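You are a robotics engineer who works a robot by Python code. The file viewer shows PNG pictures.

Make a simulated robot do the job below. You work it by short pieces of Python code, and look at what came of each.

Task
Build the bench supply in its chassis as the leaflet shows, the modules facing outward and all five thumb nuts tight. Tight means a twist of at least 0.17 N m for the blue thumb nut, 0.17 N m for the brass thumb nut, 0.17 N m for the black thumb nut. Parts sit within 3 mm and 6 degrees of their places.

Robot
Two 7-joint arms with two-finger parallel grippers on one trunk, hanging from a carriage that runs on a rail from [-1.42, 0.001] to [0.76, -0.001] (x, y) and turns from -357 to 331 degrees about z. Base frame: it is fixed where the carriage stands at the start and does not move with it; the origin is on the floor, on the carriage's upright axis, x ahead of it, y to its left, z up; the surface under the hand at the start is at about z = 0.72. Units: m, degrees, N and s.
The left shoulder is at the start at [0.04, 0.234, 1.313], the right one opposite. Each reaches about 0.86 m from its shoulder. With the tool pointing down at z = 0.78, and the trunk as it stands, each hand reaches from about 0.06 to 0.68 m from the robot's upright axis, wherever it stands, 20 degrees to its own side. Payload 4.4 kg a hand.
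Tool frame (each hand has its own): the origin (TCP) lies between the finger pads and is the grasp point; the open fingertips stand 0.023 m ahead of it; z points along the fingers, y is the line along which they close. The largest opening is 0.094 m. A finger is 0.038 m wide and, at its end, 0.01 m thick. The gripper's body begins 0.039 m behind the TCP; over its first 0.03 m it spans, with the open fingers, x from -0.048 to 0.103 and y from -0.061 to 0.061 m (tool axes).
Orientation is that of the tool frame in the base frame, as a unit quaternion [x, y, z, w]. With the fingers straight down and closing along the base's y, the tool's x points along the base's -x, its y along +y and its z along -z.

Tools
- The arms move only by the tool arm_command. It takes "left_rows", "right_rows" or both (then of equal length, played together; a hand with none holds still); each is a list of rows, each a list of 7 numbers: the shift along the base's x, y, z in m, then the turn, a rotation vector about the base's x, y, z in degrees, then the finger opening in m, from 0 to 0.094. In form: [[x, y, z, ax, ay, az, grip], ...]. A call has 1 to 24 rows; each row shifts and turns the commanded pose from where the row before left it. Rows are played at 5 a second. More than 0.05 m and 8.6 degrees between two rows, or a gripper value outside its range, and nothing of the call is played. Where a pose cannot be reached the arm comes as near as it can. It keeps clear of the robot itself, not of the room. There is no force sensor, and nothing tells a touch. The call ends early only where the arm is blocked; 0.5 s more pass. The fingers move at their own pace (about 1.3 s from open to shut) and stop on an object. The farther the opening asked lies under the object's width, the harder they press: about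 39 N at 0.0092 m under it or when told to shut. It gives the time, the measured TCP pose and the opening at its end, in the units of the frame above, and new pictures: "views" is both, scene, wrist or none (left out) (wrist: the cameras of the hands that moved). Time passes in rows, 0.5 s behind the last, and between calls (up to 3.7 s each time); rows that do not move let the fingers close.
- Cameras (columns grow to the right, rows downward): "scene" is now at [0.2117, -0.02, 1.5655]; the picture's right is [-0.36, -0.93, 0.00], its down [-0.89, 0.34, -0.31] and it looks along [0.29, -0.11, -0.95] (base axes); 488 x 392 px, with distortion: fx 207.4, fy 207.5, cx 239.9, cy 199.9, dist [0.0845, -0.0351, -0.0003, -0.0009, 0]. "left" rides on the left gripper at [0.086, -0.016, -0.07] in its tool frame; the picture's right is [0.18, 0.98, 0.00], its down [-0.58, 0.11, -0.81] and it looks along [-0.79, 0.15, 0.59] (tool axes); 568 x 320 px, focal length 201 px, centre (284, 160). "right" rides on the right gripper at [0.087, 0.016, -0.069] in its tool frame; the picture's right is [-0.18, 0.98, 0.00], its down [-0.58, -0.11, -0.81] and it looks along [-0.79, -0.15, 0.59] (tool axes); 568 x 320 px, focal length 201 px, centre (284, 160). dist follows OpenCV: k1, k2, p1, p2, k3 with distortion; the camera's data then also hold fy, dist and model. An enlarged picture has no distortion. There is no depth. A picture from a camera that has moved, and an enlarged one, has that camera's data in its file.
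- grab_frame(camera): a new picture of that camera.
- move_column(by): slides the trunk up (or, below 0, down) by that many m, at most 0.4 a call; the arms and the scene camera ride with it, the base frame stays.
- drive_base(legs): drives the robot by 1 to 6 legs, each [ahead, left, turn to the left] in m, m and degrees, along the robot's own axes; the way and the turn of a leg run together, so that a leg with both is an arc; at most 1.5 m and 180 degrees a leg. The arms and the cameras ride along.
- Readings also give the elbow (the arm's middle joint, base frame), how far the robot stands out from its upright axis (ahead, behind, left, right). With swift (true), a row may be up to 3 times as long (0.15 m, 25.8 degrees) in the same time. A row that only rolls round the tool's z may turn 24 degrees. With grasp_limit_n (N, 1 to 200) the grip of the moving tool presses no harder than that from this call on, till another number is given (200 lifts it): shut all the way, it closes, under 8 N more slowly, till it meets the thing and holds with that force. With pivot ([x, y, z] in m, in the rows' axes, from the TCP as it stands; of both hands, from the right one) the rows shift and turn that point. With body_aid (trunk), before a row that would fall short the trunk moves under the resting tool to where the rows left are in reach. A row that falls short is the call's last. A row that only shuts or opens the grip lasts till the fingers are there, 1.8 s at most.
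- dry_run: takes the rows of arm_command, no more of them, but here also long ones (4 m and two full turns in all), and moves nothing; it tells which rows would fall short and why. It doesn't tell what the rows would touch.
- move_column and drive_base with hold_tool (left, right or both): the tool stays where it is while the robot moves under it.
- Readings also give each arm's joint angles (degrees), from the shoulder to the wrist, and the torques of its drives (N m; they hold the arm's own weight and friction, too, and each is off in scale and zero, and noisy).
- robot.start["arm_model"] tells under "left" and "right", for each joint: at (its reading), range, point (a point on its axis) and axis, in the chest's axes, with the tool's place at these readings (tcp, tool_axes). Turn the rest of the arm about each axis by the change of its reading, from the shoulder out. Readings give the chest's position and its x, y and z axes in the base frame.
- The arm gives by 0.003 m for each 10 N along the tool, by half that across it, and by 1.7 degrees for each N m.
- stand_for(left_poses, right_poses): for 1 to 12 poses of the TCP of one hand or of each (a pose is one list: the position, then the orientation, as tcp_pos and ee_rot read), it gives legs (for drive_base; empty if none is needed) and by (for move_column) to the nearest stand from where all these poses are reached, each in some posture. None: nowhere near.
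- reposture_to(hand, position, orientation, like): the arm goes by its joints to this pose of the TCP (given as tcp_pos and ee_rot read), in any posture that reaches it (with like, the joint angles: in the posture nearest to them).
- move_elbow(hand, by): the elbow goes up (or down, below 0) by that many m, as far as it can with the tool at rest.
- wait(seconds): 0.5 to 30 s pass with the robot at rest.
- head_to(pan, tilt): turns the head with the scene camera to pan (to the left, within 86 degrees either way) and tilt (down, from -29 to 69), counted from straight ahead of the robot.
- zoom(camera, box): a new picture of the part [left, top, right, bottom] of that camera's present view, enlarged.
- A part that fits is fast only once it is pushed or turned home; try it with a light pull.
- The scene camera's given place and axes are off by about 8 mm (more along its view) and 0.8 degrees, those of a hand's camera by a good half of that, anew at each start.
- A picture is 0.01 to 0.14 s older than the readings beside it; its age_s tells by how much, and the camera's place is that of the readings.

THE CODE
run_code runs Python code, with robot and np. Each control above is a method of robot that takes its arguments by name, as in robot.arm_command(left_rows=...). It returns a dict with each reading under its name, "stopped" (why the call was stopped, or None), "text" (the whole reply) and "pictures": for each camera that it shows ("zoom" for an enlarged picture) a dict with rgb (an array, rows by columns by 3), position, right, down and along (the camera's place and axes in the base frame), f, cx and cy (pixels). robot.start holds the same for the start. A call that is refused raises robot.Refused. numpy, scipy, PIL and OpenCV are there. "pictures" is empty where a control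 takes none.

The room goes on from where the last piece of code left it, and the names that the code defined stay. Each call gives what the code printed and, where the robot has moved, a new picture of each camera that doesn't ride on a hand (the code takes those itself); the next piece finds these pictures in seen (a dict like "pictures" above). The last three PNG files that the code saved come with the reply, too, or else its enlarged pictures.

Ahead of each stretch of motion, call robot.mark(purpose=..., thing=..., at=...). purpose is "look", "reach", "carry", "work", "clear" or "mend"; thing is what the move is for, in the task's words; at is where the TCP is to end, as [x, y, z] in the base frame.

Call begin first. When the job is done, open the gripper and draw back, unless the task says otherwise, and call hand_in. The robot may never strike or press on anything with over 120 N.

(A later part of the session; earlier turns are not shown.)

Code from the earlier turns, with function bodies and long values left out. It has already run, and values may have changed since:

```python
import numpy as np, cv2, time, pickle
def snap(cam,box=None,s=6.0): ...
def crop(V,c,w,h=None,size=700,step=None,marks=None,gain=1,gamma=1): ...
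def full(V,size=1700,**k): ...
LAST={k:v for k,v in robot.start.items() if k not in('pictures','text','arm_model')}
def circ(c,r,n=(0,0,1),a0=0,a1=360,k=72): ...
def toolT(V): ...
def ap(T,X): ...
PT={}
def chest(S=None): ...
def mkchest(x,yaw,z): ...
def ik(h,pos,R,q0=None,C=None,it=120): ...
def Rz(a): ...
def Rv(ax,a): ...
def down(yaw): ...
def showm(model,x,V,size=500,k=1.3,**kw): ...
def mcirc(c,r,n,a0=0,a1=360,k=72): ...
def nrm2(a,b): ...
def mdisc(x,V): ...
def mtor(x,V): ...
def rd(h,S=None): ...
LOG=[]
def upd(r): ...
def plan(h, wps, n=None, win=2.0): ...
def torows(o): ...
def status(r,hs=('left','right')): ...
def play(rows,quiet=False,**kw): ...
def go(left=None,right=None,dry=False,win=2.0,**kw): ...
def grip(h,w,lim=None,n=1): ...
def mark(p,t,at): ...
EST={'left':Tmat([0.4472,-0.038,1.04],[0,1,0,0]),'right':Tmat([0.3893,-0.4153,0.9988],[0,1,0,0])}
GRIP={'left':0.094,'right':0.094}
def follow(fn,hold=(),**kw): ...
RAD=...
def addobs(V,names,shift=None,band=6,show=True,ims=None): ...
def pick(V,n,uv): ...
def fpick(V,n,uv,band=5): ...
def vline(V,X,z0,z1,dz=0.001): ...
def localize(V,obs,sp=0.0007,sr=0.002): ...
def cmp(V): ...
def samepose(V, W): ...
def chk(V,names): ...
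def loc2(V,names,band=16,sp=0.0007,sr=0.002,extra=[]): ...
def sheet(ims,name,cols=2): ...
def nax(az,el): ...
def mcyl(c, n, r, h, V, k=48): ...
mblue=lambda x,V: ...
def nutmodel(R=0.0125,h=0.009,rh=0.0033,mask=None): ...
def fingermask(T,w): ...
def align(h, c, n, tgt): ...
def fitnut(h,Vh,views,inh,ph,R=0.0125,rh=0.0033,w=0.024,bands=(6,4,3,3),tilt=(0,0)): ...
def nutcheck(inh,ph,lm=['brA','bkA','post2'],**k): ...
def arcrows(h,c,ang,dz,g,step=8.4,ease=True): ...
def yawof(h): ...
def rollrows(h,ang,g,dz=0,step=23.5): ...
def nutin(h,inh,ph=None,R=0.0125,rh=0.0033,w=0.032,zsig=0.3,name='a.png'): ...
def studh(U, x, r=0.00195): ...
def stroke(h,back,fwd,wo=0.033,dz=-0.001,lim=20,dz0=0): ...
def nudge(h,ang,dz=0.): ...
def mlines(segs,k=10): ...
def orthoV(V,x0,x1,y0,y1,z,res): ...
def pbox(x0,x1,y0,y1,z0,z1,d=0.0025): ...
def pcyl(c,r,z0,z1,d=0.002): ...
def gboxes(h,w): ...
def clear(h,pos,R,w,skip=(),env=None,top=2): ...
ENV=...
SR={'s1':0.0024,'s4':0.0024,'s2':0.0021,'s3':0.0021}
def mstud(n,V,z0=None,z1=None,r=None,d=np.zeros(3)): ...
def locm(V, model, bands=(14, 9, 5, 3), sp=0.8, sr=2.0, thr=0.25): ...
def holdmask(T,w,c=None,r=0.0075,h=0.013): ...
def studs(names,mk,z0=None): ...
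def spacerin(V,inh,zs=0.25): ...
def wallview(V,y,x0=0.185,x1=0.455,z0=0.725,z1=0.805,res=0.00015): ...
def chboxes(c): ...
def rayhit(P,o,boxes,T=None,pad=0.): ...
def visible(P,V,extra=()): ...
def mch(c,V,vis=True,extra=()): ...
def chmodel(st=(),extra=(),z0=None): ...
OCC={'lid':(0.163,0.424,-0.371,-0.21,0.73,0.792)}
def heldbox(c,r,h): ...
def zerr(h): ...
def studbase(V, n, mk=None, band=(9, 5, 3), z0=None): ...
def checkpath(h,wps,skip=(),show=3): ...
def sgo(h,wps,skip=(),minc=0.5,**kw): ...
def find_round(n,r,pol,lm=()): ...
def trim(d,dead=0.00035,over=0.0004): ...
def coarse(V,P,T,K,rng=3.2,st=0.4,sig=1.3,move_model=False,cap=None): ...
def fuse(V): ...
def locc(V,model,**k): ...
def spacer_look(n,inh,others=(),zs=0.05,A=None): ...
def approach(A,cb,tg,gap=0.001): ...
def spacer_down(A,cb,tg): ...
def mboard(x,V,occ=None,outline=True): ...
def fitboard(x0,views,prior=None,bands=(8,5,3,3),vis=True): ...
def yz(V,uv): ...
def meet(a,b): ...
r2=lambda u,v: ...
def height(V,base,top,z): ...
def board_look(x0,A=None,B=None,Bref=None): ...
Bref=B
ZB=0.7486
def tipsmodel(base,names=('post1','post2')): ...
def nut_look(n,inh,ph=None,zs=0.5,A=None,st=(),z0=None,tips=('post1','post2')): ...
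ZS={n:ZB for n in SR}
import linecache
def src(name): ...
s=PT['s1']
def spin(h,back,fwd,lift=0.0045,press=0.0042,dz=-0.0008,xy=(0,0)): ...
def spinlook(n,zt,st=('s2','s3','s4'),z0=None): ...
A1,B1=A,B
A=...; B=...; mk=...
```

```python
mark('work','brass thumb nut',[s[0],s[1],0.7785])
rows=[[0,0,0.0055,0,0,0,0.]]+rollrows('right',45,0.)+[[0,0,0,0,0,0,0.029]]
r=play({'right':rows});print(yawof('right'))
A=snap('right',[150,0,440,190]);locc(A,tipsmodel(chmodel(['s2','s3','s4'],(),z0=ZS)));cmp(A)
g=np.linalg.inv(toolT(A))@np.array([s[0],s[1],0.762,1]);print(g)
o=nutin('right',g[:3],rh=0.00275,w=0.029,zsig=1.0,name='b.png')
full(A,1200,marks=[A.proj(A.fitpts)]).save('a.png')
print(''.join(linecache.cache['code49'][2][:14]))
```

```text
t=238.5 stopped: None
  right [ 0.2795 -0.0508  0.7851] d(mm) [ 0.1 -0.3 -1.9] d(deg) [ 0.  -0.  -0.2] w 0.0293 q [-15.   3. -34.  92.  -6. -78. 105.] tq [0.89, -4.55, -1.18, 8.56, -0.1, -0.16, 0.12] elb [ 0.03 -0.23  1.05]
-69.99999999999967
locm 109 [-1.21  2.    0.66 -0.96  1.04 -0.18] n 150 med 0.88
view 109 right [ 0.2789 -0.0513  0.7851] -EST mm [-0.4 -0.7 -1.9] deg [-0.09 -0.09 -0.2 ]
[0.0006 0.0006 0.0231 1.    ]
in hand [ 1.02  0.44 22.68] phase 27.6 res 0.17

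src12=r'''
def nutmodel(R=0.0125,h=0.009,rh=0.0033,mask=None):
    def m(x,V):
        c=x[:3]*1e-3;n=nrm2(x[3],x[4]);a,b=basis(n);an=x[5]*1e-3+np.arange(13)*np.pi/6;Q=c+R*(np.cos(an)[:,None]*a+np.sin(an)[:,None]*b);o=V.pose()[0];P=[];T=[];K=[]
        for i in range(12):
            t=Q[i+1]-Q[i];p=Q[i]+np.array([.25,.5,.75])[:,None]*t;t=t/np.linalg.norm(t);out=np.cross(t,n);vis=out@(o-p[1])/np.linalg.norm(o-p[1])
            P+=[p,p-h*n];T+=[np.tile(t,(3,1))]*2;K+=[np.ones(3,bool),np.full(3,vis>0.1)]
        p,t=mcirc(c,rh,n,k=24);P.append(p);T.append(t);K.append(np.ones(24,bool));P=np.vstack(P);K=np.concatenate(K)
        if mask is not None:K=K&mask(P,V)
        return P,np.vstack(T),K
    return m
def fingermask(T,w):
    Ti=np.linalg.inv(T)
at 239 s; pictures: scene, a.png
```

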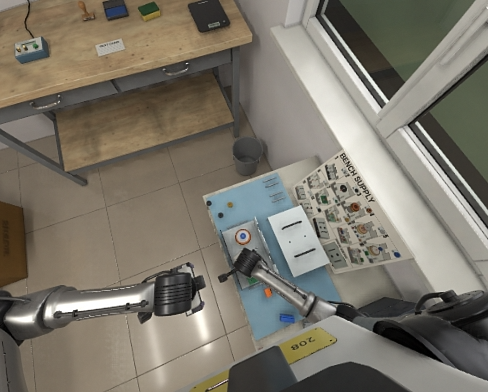

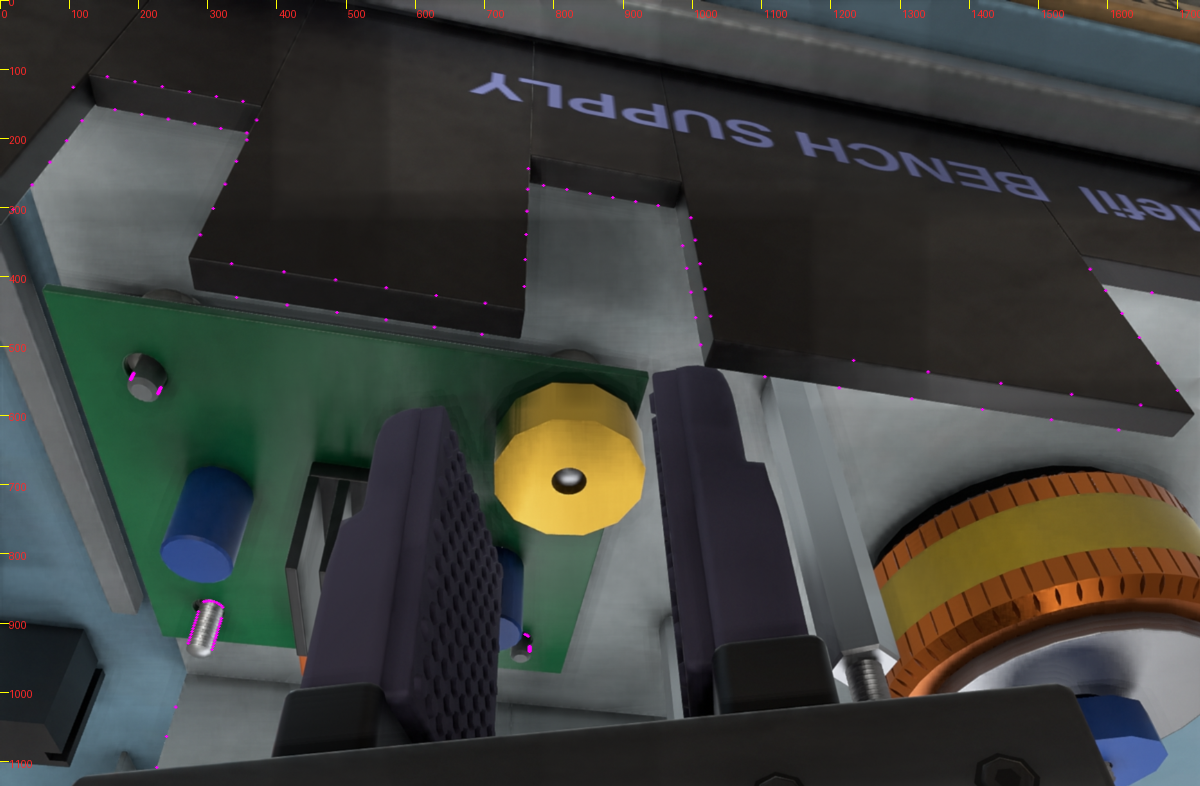

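```python
dz=0.779-EST['right'][2,3]
r=play({'right':[[0,0.0004,dz*0.5,0,0,0,0.029],[0,0.0003,dz*0.5,0,0,0,0.029],[0,0,0,0,0,0,0.0]]},grasp_limit_n=20)
o=nutin('right',[0.0003,0,0.017],rh=0.00275,w=0.024,zsig=1.0,name='b.png')
r=nudge('right',12)
o=nutin('right',[0.0003,0,0.017],rh=0.00275,w=0.024,zsig=1.0,name='a.png')
```

```text
t=240.0 stopped: None
  right [ 0.2801 -0.0505  0.7763] d(mm) [ 0.7 -0.7 -2.7] d(deg) [ 0.  -0.  -0.2] w 0.0236 q [-14.   2. -34.  90.  -6. -77. 105.] tq [1.4, -3.82, -1.34, 8.29, 0.0, -0.28, 0.09] elb [ 0.03 -0.23  1.04]
in hand [ 0.27  0.16 14.44] phase 27.7 res 0.2
t=240.7 stopped: None
  right [ 0.2801 -0.0503  0.7762] d(mm) [ 0.7 -0.5 -2.8] d(deg) [ 0.1 -0.1  0.4] w 0.024 q [-16.  -1. -30.  90.  -9. -76. 113.] tq [1.1, -3.89, -1.33, 8.3, -0.07, -0.11, 0.26] elb [ 0.02 -0.21  1.04]
in hand [ 0.3   0.19 14.23] phase 16.4 res 0.16
at 241 s; pictures: scene, 1591_zoom.png, 1592_zoom.png, 1593_zoom.png
```

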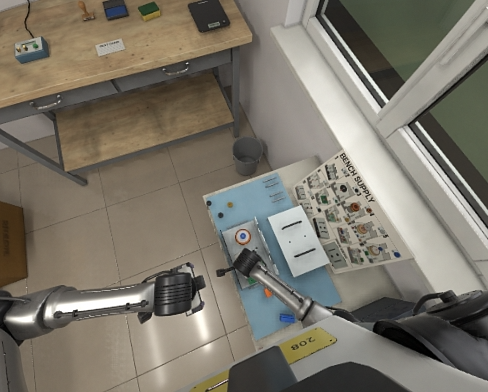

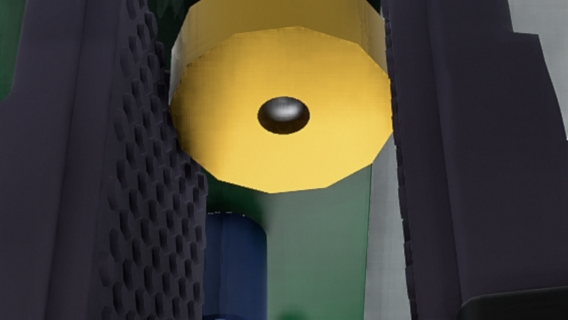

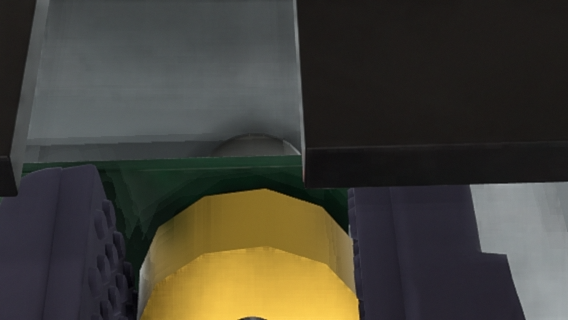

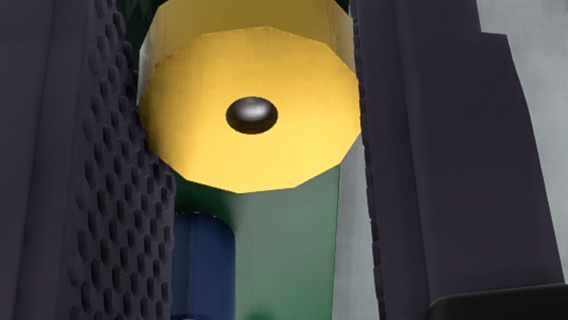

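```python
r=play({'right':[[0,0,0,0,0,0,0.0]]*2},grasp_limit_n=34)
o=nutin('right',[0.0003,0,0.0143],rh=0.00275,w=0.024,zsig=1.0,name='b.png')
r=nudge('right',9)
o=nutin('right',[0.0003,0,0.0143],rh=0.00275,w=0.024,zsig=1.0,name='a.png')
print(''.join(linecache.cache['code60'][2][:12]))
print([(l['time'],l['right_joint torques'][6],l['right_width']) for l in LOG if 60<l['time']<110])
```

```text
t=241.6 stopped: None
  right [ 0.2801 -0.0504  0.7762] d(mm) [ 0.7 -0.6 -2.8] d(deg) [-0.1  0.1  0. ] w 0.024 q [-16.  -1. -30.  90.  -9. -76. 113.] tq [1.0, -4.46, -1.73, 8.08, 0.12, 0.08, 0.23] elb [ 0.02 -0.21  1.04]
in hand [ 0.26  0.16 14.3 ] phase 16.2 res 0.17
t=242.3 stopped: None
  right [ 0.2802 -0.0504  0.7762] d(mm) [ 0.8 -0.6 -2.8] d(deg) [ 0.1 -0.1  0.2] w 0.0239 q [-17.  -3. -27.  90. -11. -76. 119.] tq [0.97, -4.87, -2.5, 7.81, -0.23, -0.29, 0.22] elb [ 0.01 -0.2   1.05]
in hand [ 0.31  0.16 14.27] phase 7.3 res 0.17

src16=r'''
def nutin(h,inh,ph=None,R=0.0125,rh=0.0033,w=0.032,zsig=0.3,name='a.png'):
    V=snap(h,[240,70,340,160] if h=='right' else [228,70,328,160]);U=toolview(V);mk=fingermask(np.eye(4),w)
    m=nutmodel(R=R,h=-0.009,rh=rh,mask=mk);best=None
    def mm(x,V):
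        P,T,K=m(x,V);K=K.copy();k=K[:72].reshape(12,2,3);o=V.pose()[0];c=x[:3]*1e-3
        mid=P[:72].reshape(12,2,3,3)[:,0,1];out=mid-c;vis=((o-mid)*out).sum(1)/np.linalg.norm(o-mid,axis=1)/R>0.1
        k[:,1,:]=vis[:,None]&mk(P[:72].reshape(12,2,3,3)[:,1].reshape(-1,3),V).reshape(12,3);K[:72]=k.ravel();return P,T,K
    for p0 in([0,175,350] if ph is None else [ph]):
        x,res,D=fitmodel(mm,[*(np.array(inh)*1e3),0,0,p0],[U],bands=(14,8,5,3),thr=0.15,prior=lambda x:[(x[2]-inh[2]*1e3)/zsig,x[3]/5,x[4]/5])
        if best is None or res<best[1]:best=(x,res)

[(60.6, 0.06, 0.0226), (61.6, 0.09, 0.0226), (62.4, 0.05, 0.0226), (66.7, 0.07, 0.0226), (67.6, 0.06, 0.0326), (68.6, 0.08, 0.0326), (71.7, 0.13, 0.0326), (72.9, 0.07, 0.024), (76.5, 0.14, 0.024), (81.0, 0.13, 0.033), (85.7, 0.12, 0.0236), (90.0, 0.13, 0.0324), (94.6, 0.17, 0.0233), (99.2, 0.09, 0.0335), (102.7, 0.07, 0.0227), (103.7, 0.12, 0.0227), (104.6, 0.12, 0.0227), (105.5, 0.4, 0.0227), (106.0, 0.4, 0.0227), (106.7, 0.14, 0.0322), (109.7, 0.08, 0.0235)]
at 242 s; pictures: scene, 1602_zoom.png, 1603_zoom.png, 1604_zoom.png
```

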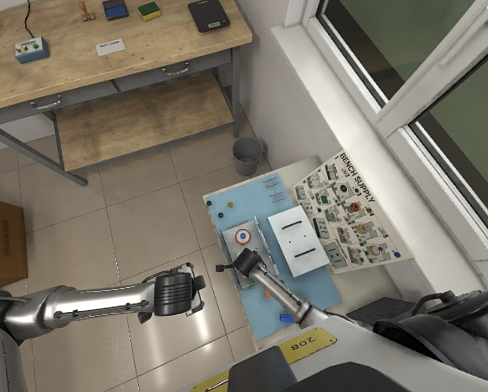

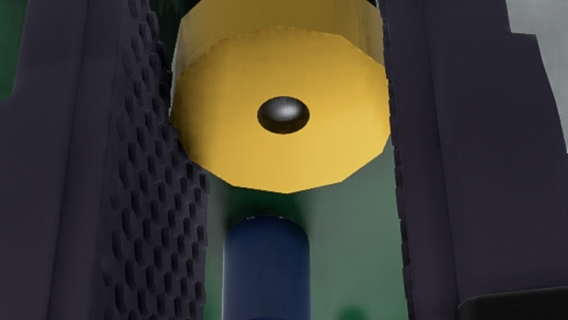

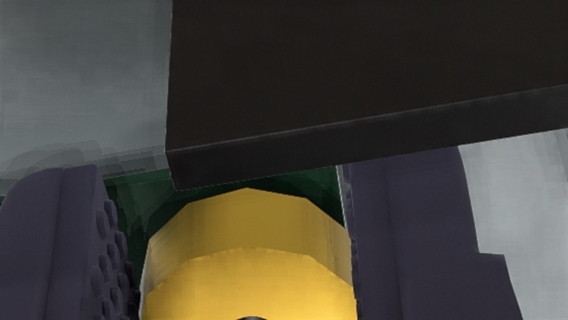

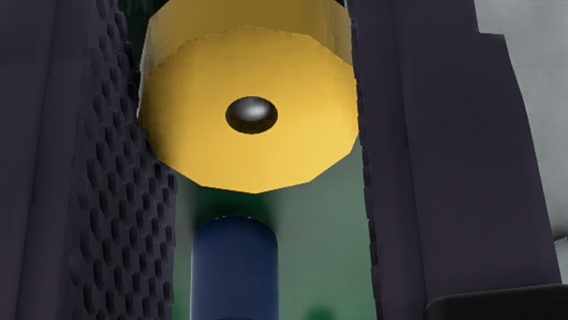

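```python
A=snap('right',[150,0,440,215]);locc(A,tipsmodel(chmodel(['s2','s3','s4'],(),z0=ZS)));cmp(A)
B=snap('left',[190,50,400,150])
full(A,1500,gamma=0.7).save('a.png');crop(B,(520,330),420,size=1000,gamma=0.7).save('b.png')
T=toolT(A);print(np.linalg.inv(T)@np.r_[PT['post1'],1]);print(clear('right',T[:3,3],T[:3,:3],0.024,skip=('s1',),top=5))
print([(l['time'],l['right_width']) for l in LOG if l['time']>110])
```

```text
locm 115 [-1.37  0.72  0.29 -0.38  2.   -1.27] n 130 med 0.46
view 115 right [ 0.279  -0.0504  0.7767] -EST mm [-0.4 -0.5 -2.3] deg [0.04 0.2  0.09]
[ 0.0051  0.04   -0.0373  1.    ]
[(1.5, 'post1', 'body'), (2.2, 'sink', 'tip-1'), (4.5, 'board', 'tip+1'), (11.3, 'cap1', 'tip-1'), (21.5, 'mat', 'tip+1')]
[(111.1, 0.0209), (112.5, 0.0117), (116.3, 0.0117), (117.9, 0.0117), (119.3, 0.0117), (120.4, 0.0117), (121.4, 0.0117), (122.3, 0.0117), (123.4, 0.0117), (123.9, 0.0209), (127.2, 0.0209), (128.5, 0.0209), (129.7, 0.0125), (133.4, 0.0125), (134.3, 0.0125), (135.6, 0.0124), (136.9, 0.0124), (137.4, 0.0214), (140.8, 0.0214), (143.9, 0.0214), (145.2, 0.0214), (146.3, 0.0114), (149.7, 0.0114), (150.4, 0.0114), (151.5, 0.0114), (152.6, 0.0114), (153.4, 0.0206), (157.2, 0.0206), (158.6, 0.0206), (160.0, 0.0121), (163.9, 0.0121), (164.9, 0.012), (165.9, 0.012), (166.9, 0.012), (167.7, 0.021), (169.5, 0.021), (172.0, 0.0332), (173.5, 0.0332), (174.7, 0.0238), (178.6, 0.0238), (179.4, 0.0238), (180.5, 0.0238), (181.6, 0.0238), (182.5, 0.0238), (183.0, 0.0318), (186.2, 0.0318), (187.6, 0.0318), (188.7, 0.0237), (192.3, 0.0237), (193.1, 0.0237), (193.9, 0.0237), (194.9, 0.0237), (195.4, 0.0237), (197.4, 0.0237), (201.0, 0.0), (204.5, 0.0), (208.6, 0.0), (212.6, 0.0), (216.6, 0.0), (220.5, 0.0), (224.7, 0.0), (228.8, 0.0), (232.8, 0.0), (236.9, 0.0), (238.5, 0.0293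), (240.0, 0.0236), (240.7, 0.024), (241.6, 0.024), (242.3, 0.0239)]
at 242 s; pictures: a.png, b.png
```

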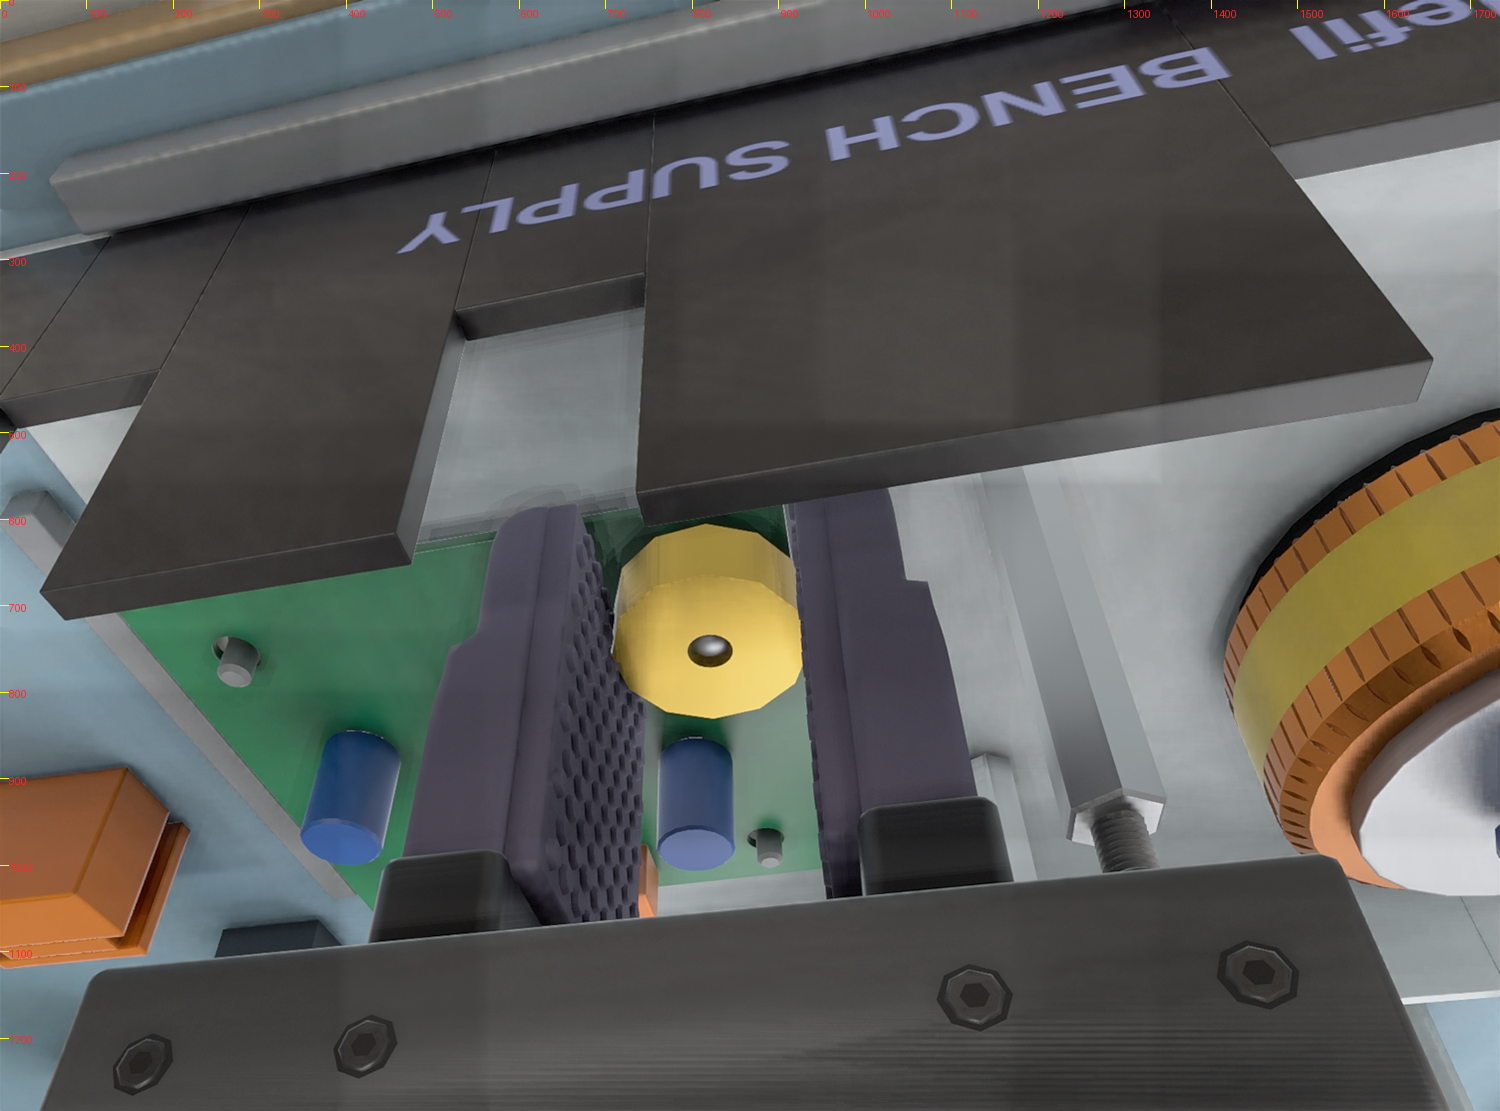

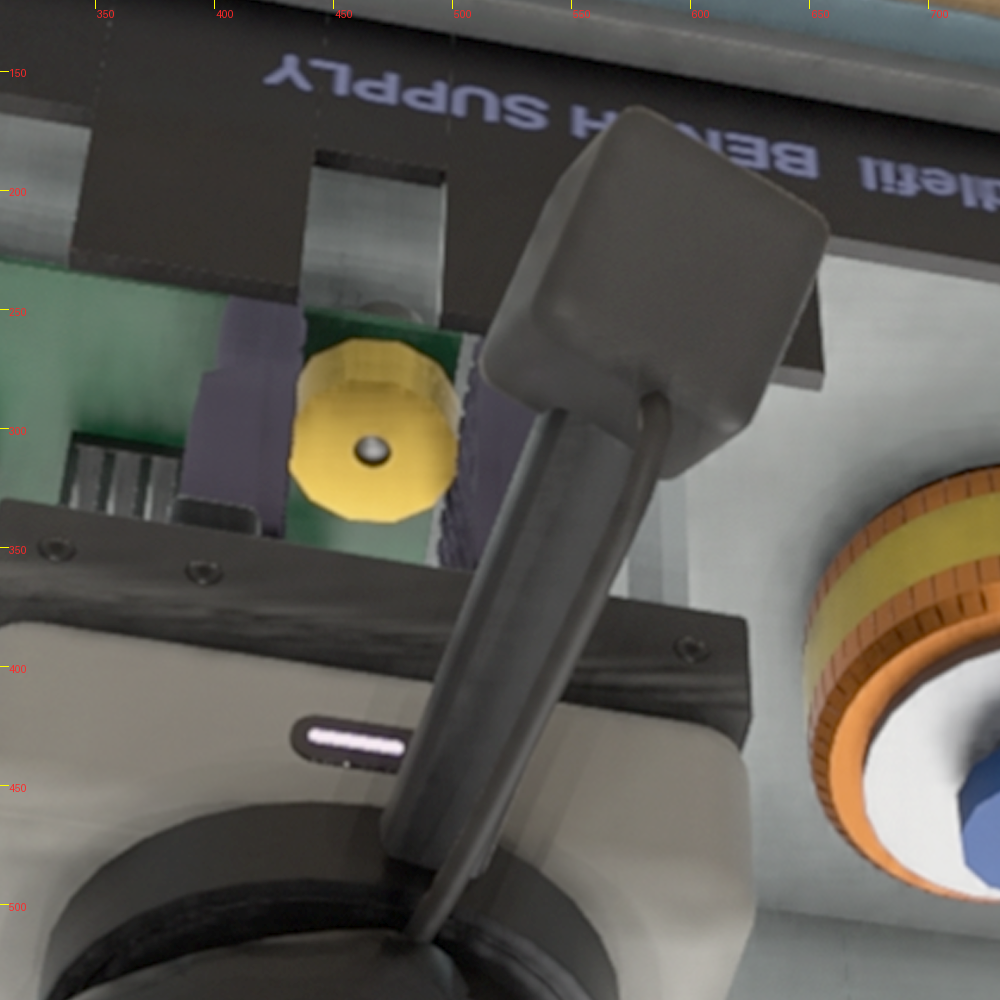

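```python
r=play({'right':[[0,0,0,0,0,0,0.0265],[0,0,0.001,0,0,8,0.0265],[0,0,0.0005,0,0,8,0.0265],[0,0,0,0,0,7,0.0265],[0,0,0,0,0,0,0.0]]},grasp_limit_n=200)
o=nutin('right',[0.0003,0,0.0155],rh=0.00275,w=0.024,zsig=1.0,name='b.png')
r=nudge('right',10)
o=nutin('right',[0.0003,0,0.0155],rh=0.00275,w=0.024,zsig=1.0,name='a.png')
o[-1].save('a.png') if hasattr(o[-1],'save') else print(type(o),len(o))
```

```text
t=244.2 stopped: None
  right [ 0.2797 -0.0507  0.7783] d(mm) [ 0.3 -0.9 -2.2] d(deg) [ 0.  -0.2  0. ] w 0.0227 q [-14.   2. -34.  90.  -6. -77. 103.] tq [1.3, -4.06, -1.57, 7.98, -0.14, -0.14, 0.17] elb [ 0.03 -0.23  1.04]
in hand [ 0.4   0.13 15.69] phase 0.0 res 0.22
t=245.0 stopped: None
  right [ 0.2798 -0.0506  0.7783] d(mm) [ 0.4 -0.8 -2.2] d(deg) [-0.1 -0.2  0.7] w 0.0228 q [-16.   0. -31.  90.  -8. -77. 110.] tq [1.74, -5.72, -1.75, 7.93, 0.21, 0.06, 0.6] elb [ 0.02 -0.22  1.04]
in hand [ 0.42  0.13 15.64] phase 29.7 res 0.22
at 245 s; pictures: scene, a.png
```

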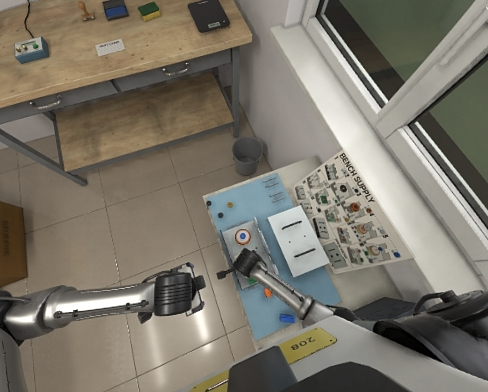

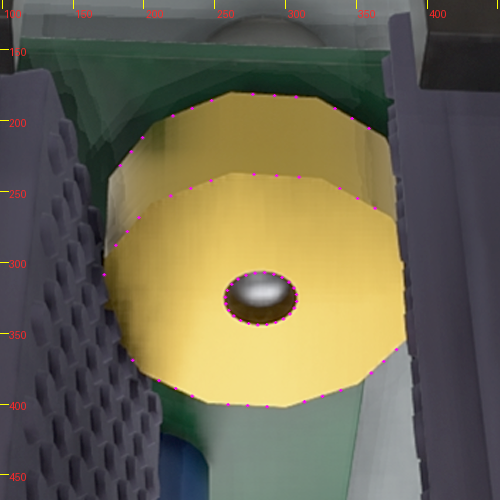

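```python
EST['right'][:3,3]=[0.2792,-0.0505,0.7786]
s=PT['s1'];ENV['s1']=pcyl(s,0.0125,ZB,0.762)
g=PT['brB'];print(g,LAST['chest position'],LAST['trunk travel left (down, up)'])
for x0,z0 in((0.056,1.413),(0.056,1.313),(0.1,1.413),(0.14,1.413),(0.1,1.36)):
    C=mkchest(x0,0,z0);o=[]
    for pos,yw in((g+[0,0,0.0185],85),(PT['s4']+[0,0,0.022],245),(PT['s4']+[0,0,0.022],65),(PT['s4']+[0,0,0.022],-115),(PT['bkB']+[0,0,0.0185],85)):
        q,e=ik('right',pos,down(yw),C=C);o.append((list(np.round(q).astype(int)),round(float(e),3)))
    print(x0,z0,o)
s=PT['s4']
for yw in range(-120,70,10):
    print(yw,clear('right',np.array([s[0],s[1],0.7645+0.0185]),down(yw),0.0237,skip=('s4','board')),clear('right',np.array([s[0],s[1],0.762+0.0165]),down(yw),0.0237,skip=('s4','board')))
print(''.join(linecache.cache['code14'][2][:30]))
```

```text
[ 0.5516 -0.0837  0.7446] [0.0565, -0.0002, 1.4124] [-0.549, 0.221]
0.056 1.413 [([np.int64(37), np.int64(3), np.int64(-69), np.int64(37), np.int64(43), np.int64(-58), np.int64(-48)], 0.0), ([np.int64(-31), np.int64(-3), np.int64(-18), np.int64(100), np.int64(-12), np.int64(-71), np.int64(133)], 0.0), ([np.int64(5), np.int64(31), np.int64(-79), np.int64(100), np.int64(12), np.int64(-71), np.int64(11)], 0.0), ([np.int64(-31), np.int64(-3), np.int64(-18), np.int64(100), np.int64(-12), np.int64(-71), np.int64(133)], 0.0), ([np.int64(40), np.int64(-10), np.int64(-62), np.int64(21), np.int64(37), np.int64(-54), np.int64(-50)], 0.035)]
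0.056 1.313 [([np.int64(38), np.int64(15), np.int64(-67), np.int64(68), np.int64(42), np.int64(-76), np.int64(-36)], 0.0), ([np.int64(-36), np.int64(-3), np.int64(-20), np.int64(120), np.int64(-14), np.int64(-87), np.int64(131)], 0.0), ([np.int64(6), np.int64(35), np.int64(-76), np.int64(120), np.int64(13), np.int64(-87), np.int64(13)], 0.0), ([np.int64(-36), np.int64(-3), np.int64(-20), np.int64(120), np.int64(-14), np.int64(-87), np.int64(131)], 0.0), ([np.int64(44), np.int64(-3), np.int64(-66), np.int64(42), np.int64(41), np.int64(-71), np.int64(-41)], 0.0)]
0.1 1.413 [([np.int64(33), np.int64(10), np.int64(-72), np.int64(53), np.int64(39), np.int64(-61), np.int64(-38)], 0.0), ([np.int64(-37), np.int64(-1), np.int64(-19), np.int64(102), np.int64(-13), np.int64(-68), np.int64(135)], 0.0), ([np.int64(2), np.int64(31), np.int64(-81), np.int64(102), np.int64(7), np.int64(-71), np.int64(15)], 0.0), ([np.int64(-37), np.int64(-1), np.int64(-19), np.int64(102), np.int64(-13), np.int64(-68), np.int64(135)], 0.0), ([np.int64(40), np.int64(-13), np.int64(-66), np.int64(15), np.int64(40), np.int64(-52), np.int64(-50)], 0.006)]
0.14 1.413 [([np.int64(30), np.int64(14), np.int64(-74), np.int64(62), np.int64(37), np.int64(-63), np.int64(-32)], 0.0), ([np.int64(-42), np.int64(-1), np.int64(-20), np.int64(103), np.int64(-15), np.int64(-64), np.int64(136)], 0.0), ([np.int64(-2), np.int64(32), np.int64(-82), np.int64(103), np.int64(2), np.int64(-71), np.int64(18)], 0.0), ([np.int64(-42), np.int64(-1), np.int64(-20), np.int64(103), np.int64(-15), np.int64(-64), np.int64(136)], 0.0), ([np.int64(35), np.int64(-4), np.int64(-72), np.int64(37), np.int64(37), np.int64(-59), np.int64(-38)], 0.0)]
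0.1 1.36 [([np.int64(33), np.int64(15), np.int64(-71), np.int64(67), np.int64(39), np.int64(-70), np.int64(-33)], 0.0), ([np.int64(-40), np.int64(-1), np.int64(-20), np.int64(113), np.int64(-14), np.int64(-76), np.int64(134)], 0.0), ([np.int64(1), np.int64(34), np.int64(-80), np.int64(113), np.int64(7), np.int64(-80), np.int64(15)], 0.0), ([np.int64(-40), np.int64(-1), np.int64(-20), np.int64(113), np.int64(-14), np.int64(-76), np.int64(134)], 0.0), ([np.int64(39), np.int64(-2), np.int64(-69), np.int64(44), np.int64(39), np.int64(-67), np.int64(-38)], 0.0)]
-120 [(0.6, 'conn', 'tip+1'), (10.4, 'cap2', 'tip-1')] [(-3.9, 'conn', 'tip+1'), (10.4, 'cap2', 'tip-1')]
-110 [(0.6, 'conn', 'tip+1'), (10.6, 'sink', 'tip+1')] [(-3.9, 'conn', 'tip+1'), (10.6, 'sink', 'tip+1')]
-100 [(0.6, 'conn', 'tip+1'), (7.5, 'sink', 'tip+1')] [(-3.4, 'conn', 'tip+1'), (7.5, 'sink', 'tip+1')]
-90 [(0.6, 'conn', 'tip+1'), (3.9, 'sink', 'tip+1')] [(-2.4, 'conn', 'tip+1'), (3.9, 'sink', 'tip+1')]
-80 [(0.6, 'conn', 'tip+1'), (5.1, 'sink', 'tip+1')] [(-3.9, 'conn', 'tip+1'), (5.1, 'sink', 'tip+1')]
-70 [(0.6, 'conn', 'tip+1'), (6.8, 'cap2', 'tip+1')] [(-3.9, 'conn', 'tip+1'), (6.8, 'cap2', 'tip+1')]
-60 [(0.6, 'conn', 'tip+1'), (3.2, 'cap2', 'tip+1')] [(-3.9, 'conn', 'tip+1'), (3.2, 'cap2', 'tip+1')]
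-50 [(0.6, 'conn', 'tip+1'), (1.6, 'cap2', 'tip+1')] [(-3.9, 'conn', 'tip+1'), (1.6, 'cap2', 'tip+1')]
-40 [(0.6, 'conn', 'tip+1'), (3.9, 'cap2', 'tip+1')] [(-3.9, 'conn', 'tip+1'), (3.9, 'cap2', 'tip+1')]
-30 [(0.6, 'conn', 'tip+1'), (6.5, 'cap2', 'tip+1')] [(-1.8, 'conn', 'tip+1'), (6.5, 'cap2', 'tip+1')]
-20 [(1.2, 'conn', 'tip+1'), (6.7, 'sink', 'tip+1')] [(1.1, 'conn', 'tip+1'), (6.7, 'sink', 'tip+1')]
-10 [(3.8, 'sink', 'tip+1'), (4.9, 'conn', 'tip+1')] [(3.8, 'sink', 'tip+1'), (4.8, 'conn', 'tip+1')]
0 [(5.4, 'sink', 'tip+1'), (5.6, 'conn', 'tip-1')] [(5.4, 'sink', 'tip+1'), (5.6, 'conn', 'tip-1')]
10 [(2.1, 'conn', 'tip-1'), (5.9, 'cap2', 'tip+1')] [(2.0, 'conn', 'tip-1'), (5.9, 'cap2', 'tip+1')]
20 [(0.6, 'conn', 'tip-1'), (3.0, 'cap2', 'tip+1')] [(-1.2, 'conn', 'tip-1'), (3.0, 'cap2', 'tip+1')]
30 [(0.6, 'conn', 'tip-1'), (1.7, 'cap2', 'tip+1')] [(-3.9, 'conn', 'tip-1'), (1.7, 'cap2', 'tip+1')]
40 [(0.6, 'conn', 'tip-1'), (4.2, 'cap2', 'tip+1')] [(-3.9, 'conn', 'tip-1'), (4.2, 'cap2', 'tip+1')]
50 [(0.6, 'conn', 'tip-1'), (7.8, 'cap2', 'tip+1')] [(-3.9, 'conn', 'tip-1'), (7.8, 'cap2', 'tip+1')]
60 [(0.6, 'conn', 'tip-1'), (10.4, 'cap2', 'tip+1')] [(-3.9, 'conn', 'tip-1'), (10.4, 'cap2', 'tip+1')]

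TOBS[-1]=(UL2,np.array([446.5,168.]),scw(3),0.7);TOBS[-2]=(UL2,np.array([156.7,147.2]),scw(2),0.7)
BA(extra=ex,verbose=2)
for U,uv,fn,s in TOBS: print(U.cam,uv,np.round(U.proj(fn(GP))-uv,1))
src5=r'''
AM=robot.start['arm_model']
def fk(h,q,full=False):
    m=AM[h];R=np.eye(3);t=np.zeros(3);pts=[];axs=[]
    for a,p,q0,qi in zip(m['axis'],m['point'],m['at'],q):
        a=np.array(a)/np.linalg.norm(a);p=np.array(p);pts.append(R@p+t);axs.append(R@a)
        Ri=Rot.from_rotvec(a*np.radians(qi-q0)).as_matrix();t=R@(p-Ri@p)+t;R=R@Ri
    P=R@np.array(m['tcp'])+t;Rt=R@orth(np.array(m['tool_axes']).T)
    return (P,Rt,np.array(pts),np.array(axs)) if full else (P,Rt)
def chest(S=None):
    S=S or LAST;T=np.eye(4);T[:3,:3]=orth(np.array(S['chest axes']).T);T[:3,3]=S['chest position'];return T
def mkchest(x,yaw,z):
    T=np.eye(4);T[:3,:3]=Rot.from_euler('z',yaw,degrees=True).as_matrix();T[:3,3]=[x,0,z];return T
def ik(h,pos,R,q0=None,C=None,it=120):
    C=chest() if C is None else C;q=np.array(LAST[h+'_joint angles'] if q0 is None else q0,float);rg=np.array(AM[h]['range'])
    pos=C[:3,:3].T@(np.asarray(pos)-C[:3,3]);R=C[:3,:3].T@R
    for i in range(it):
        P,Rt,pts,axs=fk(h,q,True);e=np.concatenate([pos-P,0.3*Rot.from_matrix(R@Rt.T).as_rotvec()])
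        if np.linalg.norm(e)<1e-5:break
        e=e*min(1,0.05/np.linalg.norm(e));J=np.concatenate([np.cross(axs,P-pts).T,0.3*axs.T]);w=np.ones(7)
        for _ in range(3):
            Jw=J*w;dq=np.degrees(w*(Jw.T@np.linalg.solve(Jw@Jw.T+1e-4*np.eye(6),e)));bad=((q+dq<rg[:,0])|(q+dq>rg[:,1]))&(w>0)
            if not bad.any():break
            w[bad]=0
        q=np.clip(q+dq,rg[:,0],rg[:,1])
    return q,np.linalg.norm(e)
at 245 s; pictures: none, as the robot has not moved
```

```python
p=EST['right'][:3,3].copy();g=PT['brB']+[0,0,0.0165]
wps=[(p+[0,0,0.035],None,None,0.45),(p+[0.002,-0.003,0.085],None,0.033),([0.42,-0.075,0.865],down(5)),(g+[-0.01,0,0.075],down(80)),(g+[0,0,0.022],down(85),None,0.45)]
GRIP['right']=0.028
checkpath('right',wps,skip=('s1',));r=go(right=wps,dry=True)
if 'every row' in r['text']:
    mark('clear','brass thumb nut',p+[0,0,0.085]);grip('right',0.028,lim=20)
    mark('reach','brass thumb nut',g)
    r=sgo('right',wps,skip=('s1',))
    A=snap('right',[190,0,400,170]);cmp(A)
    gi=ap(np.linalg.inv(toolT(A)),PT['brB']);print(gi)
    o=nutin('right',gi,rh=0.00275,w=0.033,zsig=0.5);o[-1].save('b.png');full(A,1000).save('a.png')
```

```text
rows 27 clearance [(3.0, 'sink', 'tip-1', 0), (4.7, 'post1', 'carr+1', 0), (8.0, 'cap1', 'tip-1', 0)]
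27 rows; every row is in reach
t=245.7 stopped: None
  right [ 0.2806 -0.0501  0.7777] d(mm) [ 1.4  0.4 -0.9] d(deg) [ 0.2 -0.1  0. ] w 0.0278 q [-16.   0. -31.  90.  -8. -76. 110.] tq [0.83, -4.92, -1.65, 8.19, -0.12, -0.09, 0.13] elb [ 0.02 -0.22  1.04]
rows 27 clearance [(3.0, 'sink', 'tip-1', 0), (4.7, 'post1', 'carr+1', 0), (8.0, 'cap1', 'tip-1', 0)]
t=252.0 stopped: None
  right [ 0.5525 -0.0826  0.7832] d(mm) [0.9 1.1 0.1] d(deg) [-0.1  0.3 -0.4] w 0.0327 q [ 36.   6. -66.  45.  40. -63. -45.] tq [16.62, -1.41, 2.75, 5.82, -0.2, -0.33, 0.13] elb [ 0.33 -0.24  1.11]
view 119 right [ 0.5522 -0.0825  0.7818] -EST mm [ 0.6  1.2 -1.3] deg [-0.09  0.37 -0.39]
[0.0012 0.0002 0.0372]
in hand [ 0.87 -0.22 37.89] phase 13.2 res 0.16
at 252 s; pictures: scene, b.png, a.png
```

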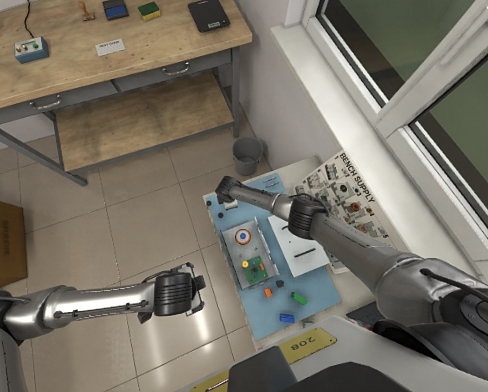

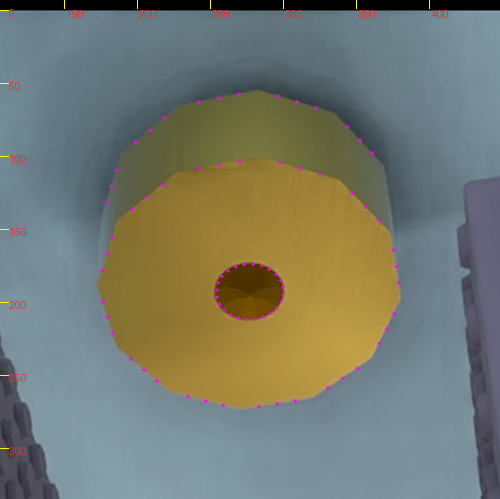

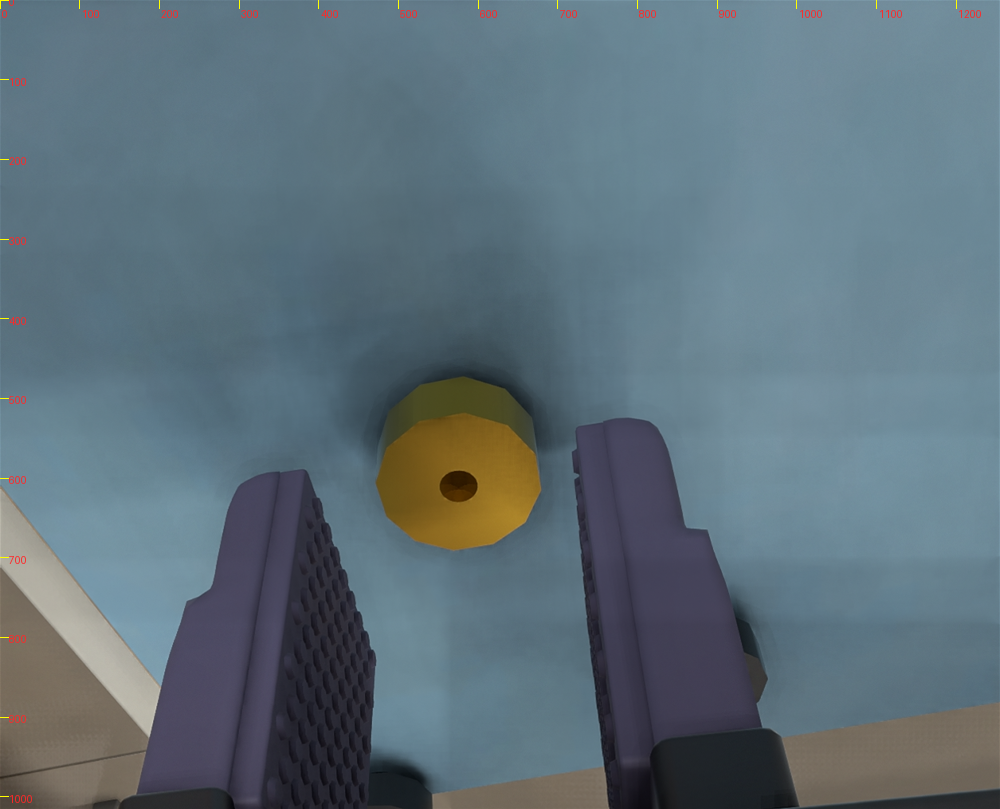

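```python
d=EST['right'][:3,:3]@(o[0][:3]*1e-3-[0,0,0.0165]);t=trim(d[:2]);p=EST['right'][:3,3]+[t[0],t[1],d[2]]
r=go(right=[(p,None,None,0.25)],win=1.0)
r=grip('right',0.0,lim=20)
o=nutin('right',[0.0,0,0.0165],rh=0.00275,w=0.024,zsig=1);o[-1].save('a.png');inh=o[0][:3]*1e-3;ph=o[0][5]
```

```text
t=252.8 stopped: None
  right [ 0.5526 -0.0839  0.7613] d(mm) [ 1.   0.3 -0.4] d(deg) [-0.1  0.3 -0.4] w 0.0327 q [ 36.   2. -66.  35.  41. -58. -49.] tq [17.17, -2.1, 2.03, 5.33, -0.23, -0.28, 0.13] elb [ 0.33 -0.22  1.12]
t=254.1 stopped: None
  right [ 0.5528 -0.0841  0.7615] d(mm) [ 1.2  0.1 -0.2] d(deg) [-0.2  0.3  0.1] w 0.0231 q [ 36.   2. -66.  36.  41. -58. -49.] tq [16.74, -2.5, 2.17, 5.3, -0.12, -0.27, 0.1] elb [ 0.33 -0.22  1.12]
in hand [ 0.91  0.13 17.02] phase 13.9 res 0.17
at 254 s; pictures: scene, a.png
```

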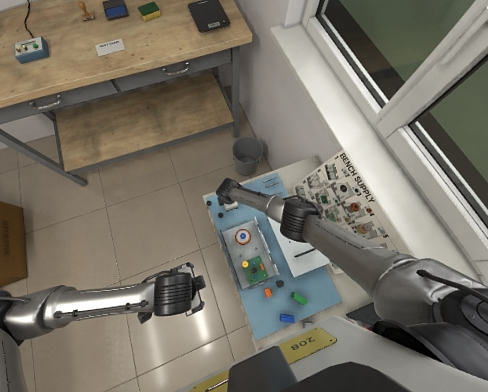

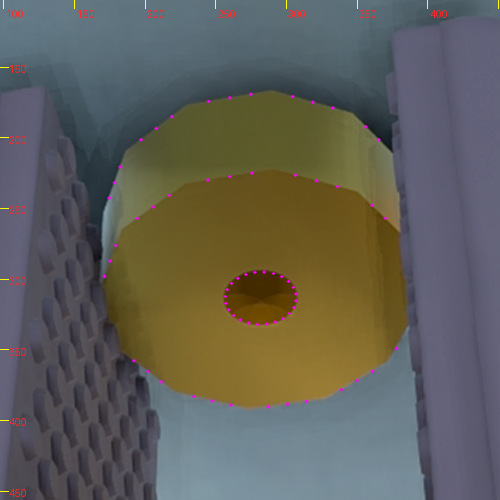

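```python
ENV.pop('brB',None);OCC['brA']=(PT['s1'][0]-0.013,PT['s1'][0]+0.013,PT['s1'][1]-0.013,PT['s1'][1]+0.013,ZB,0.7625)
R=down(190);t=PT['s4']+[0,0,0.003]-R@(inh+[0,0,0.013]);g=EST['right'][:3,3].copy()
wps=[(g+[0,0,0.045],None,None,0.5),([0.48,-0.09,0.865],down(105)),([0.30,-0.105,0.868],down(170)),([t[0]+0.005,t[1],0.85],R),(t+[0,0,0.008],None,None,0.45),(t,None,None,0.12)]
r=go(right=wps,dry=True)
mark('carry','brass thumb nut',[t[0],t[1],0.7825])
r=sgo('right',wps,skip=('mat','s4'))
A,x,cb,tg=nut_look('s4',inh,ph,st=['s2','s3','s4'],z0=ZS)
```

```text
21 rows; every row is in reach
rows 21 clearance [(6.8, 'cap2', 'tip-1', 20), (9.8, 'sink', 'tip-1', 19), (11.1, 'conn', 'tip+1', 20)]
t=258.5 stopped: None
  right [ 0.2096 -0.1109  0.7925] d(mm) [-0.5 -0.2 -0.8] d(deg) [-0.1 -0.4 -0.4] w 0.0231 q [  27.   30. -108.  103.   18.  -68.  -91.] tq [6.35, 2.4, 2.04, 7.38, -0.2, -0.23, 0.08] elb [ 0.24 -0.4   1.11]
in hand [ 0.9   0.13 17.09] tilt [ 0.2 -0.2] phase 13.9 res 0.16
locm 122 [-1.41  0.62  1.4   0.02  1.63  4.38] n 59 med 0.45
view 122 right [ 0.2088 -0.1103  0.793 ] -EST mm [-1.3  0.4 -0.3] deg [-0.02 -0.14 -0.17]
foot [ 0.2098 -0.1102  0.7629] target [ 0.211  -0.1106  0.7603] off mm [ 1.25 -0.4  -2.61]
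at 259 s; pictures: scene, a.png
```

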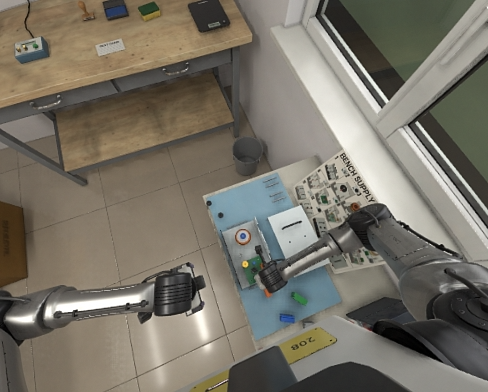

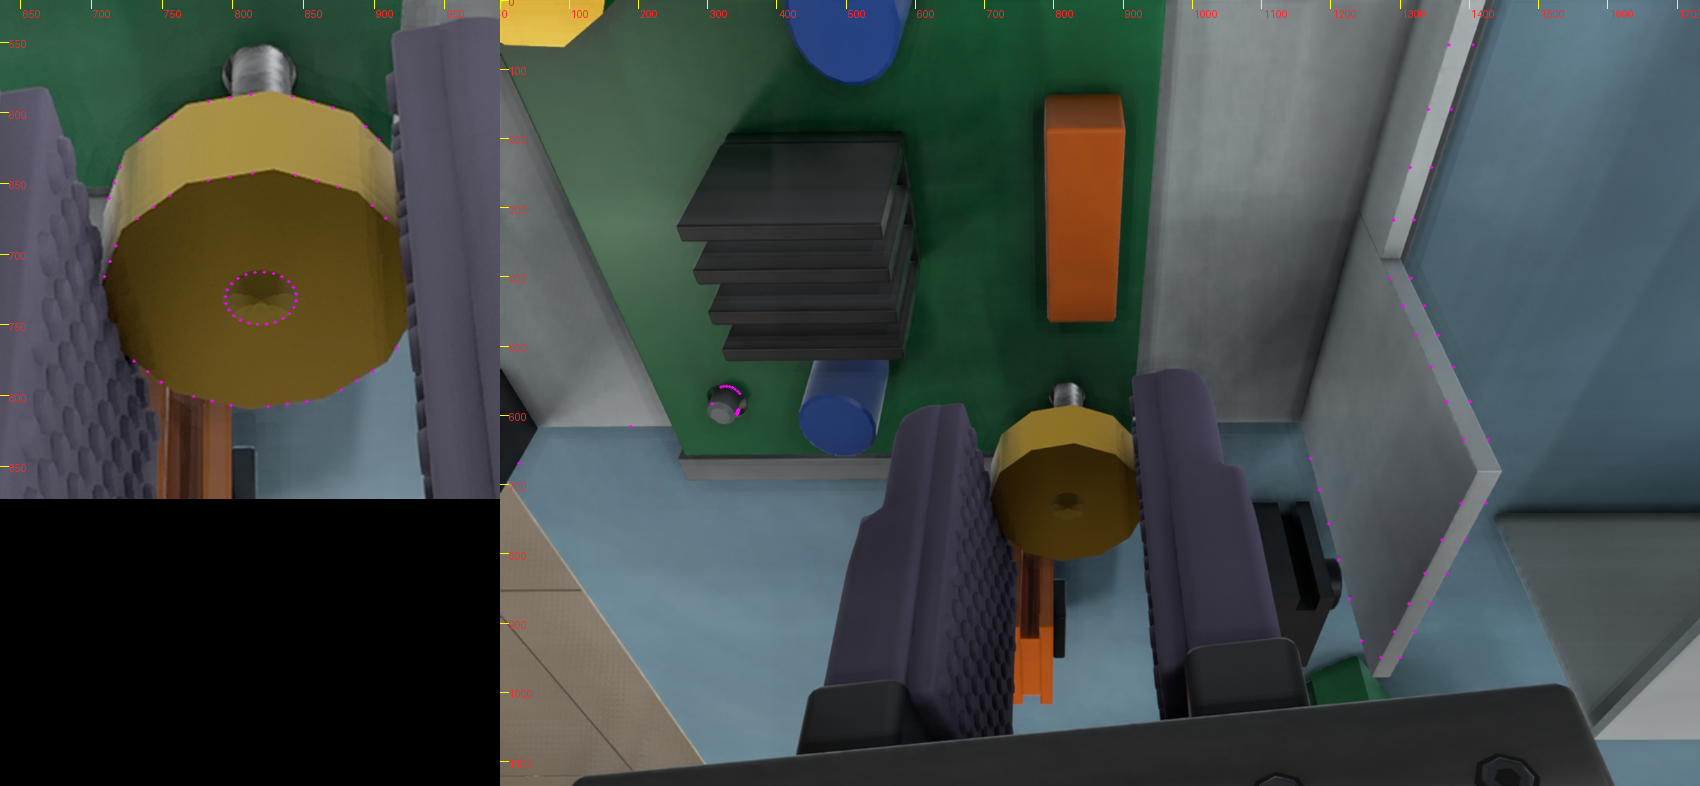

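```python
s=PT['s4'];print(RAD.get('s4'),SR)
mk=[A.proj(circ([s[0],s[1],z],0.0025,k=30)) for z in (ZB,ZB+0.005)]
B=snap('left',[190,50,400,150]);samepose(B,Bref);
PB=chmodel(['s2','s3','s4'],(),z0=ZS)(B)
sheet([crop(A,A.proj([s[0],s[1],ZB]),120,size=600,gamma=0.7),crop(A,A.proj([s[0],s[1],ZB]),120,size=600,gamma=0.7,marks=mk),crop(A,A.proj([*PT['s3'][:2],ZB]),120,size=600,gamma=0.7,marks=[A.proj(circ([*PT['s3'][:2],z],0.0025,k=30)) for z in (ZB,PT['s3'][2])])],'a.png',3)
full(B,1500,gamma=0.7,marks=[B.proj(PB[0][PB[2]])]).save('b.png')
```

```text
None {'s1': 0.0024, 's4': 0.0024, 's2': 0.0021, 's3': 0.0021}
at 259 s; pictures: a.png, b.png
```

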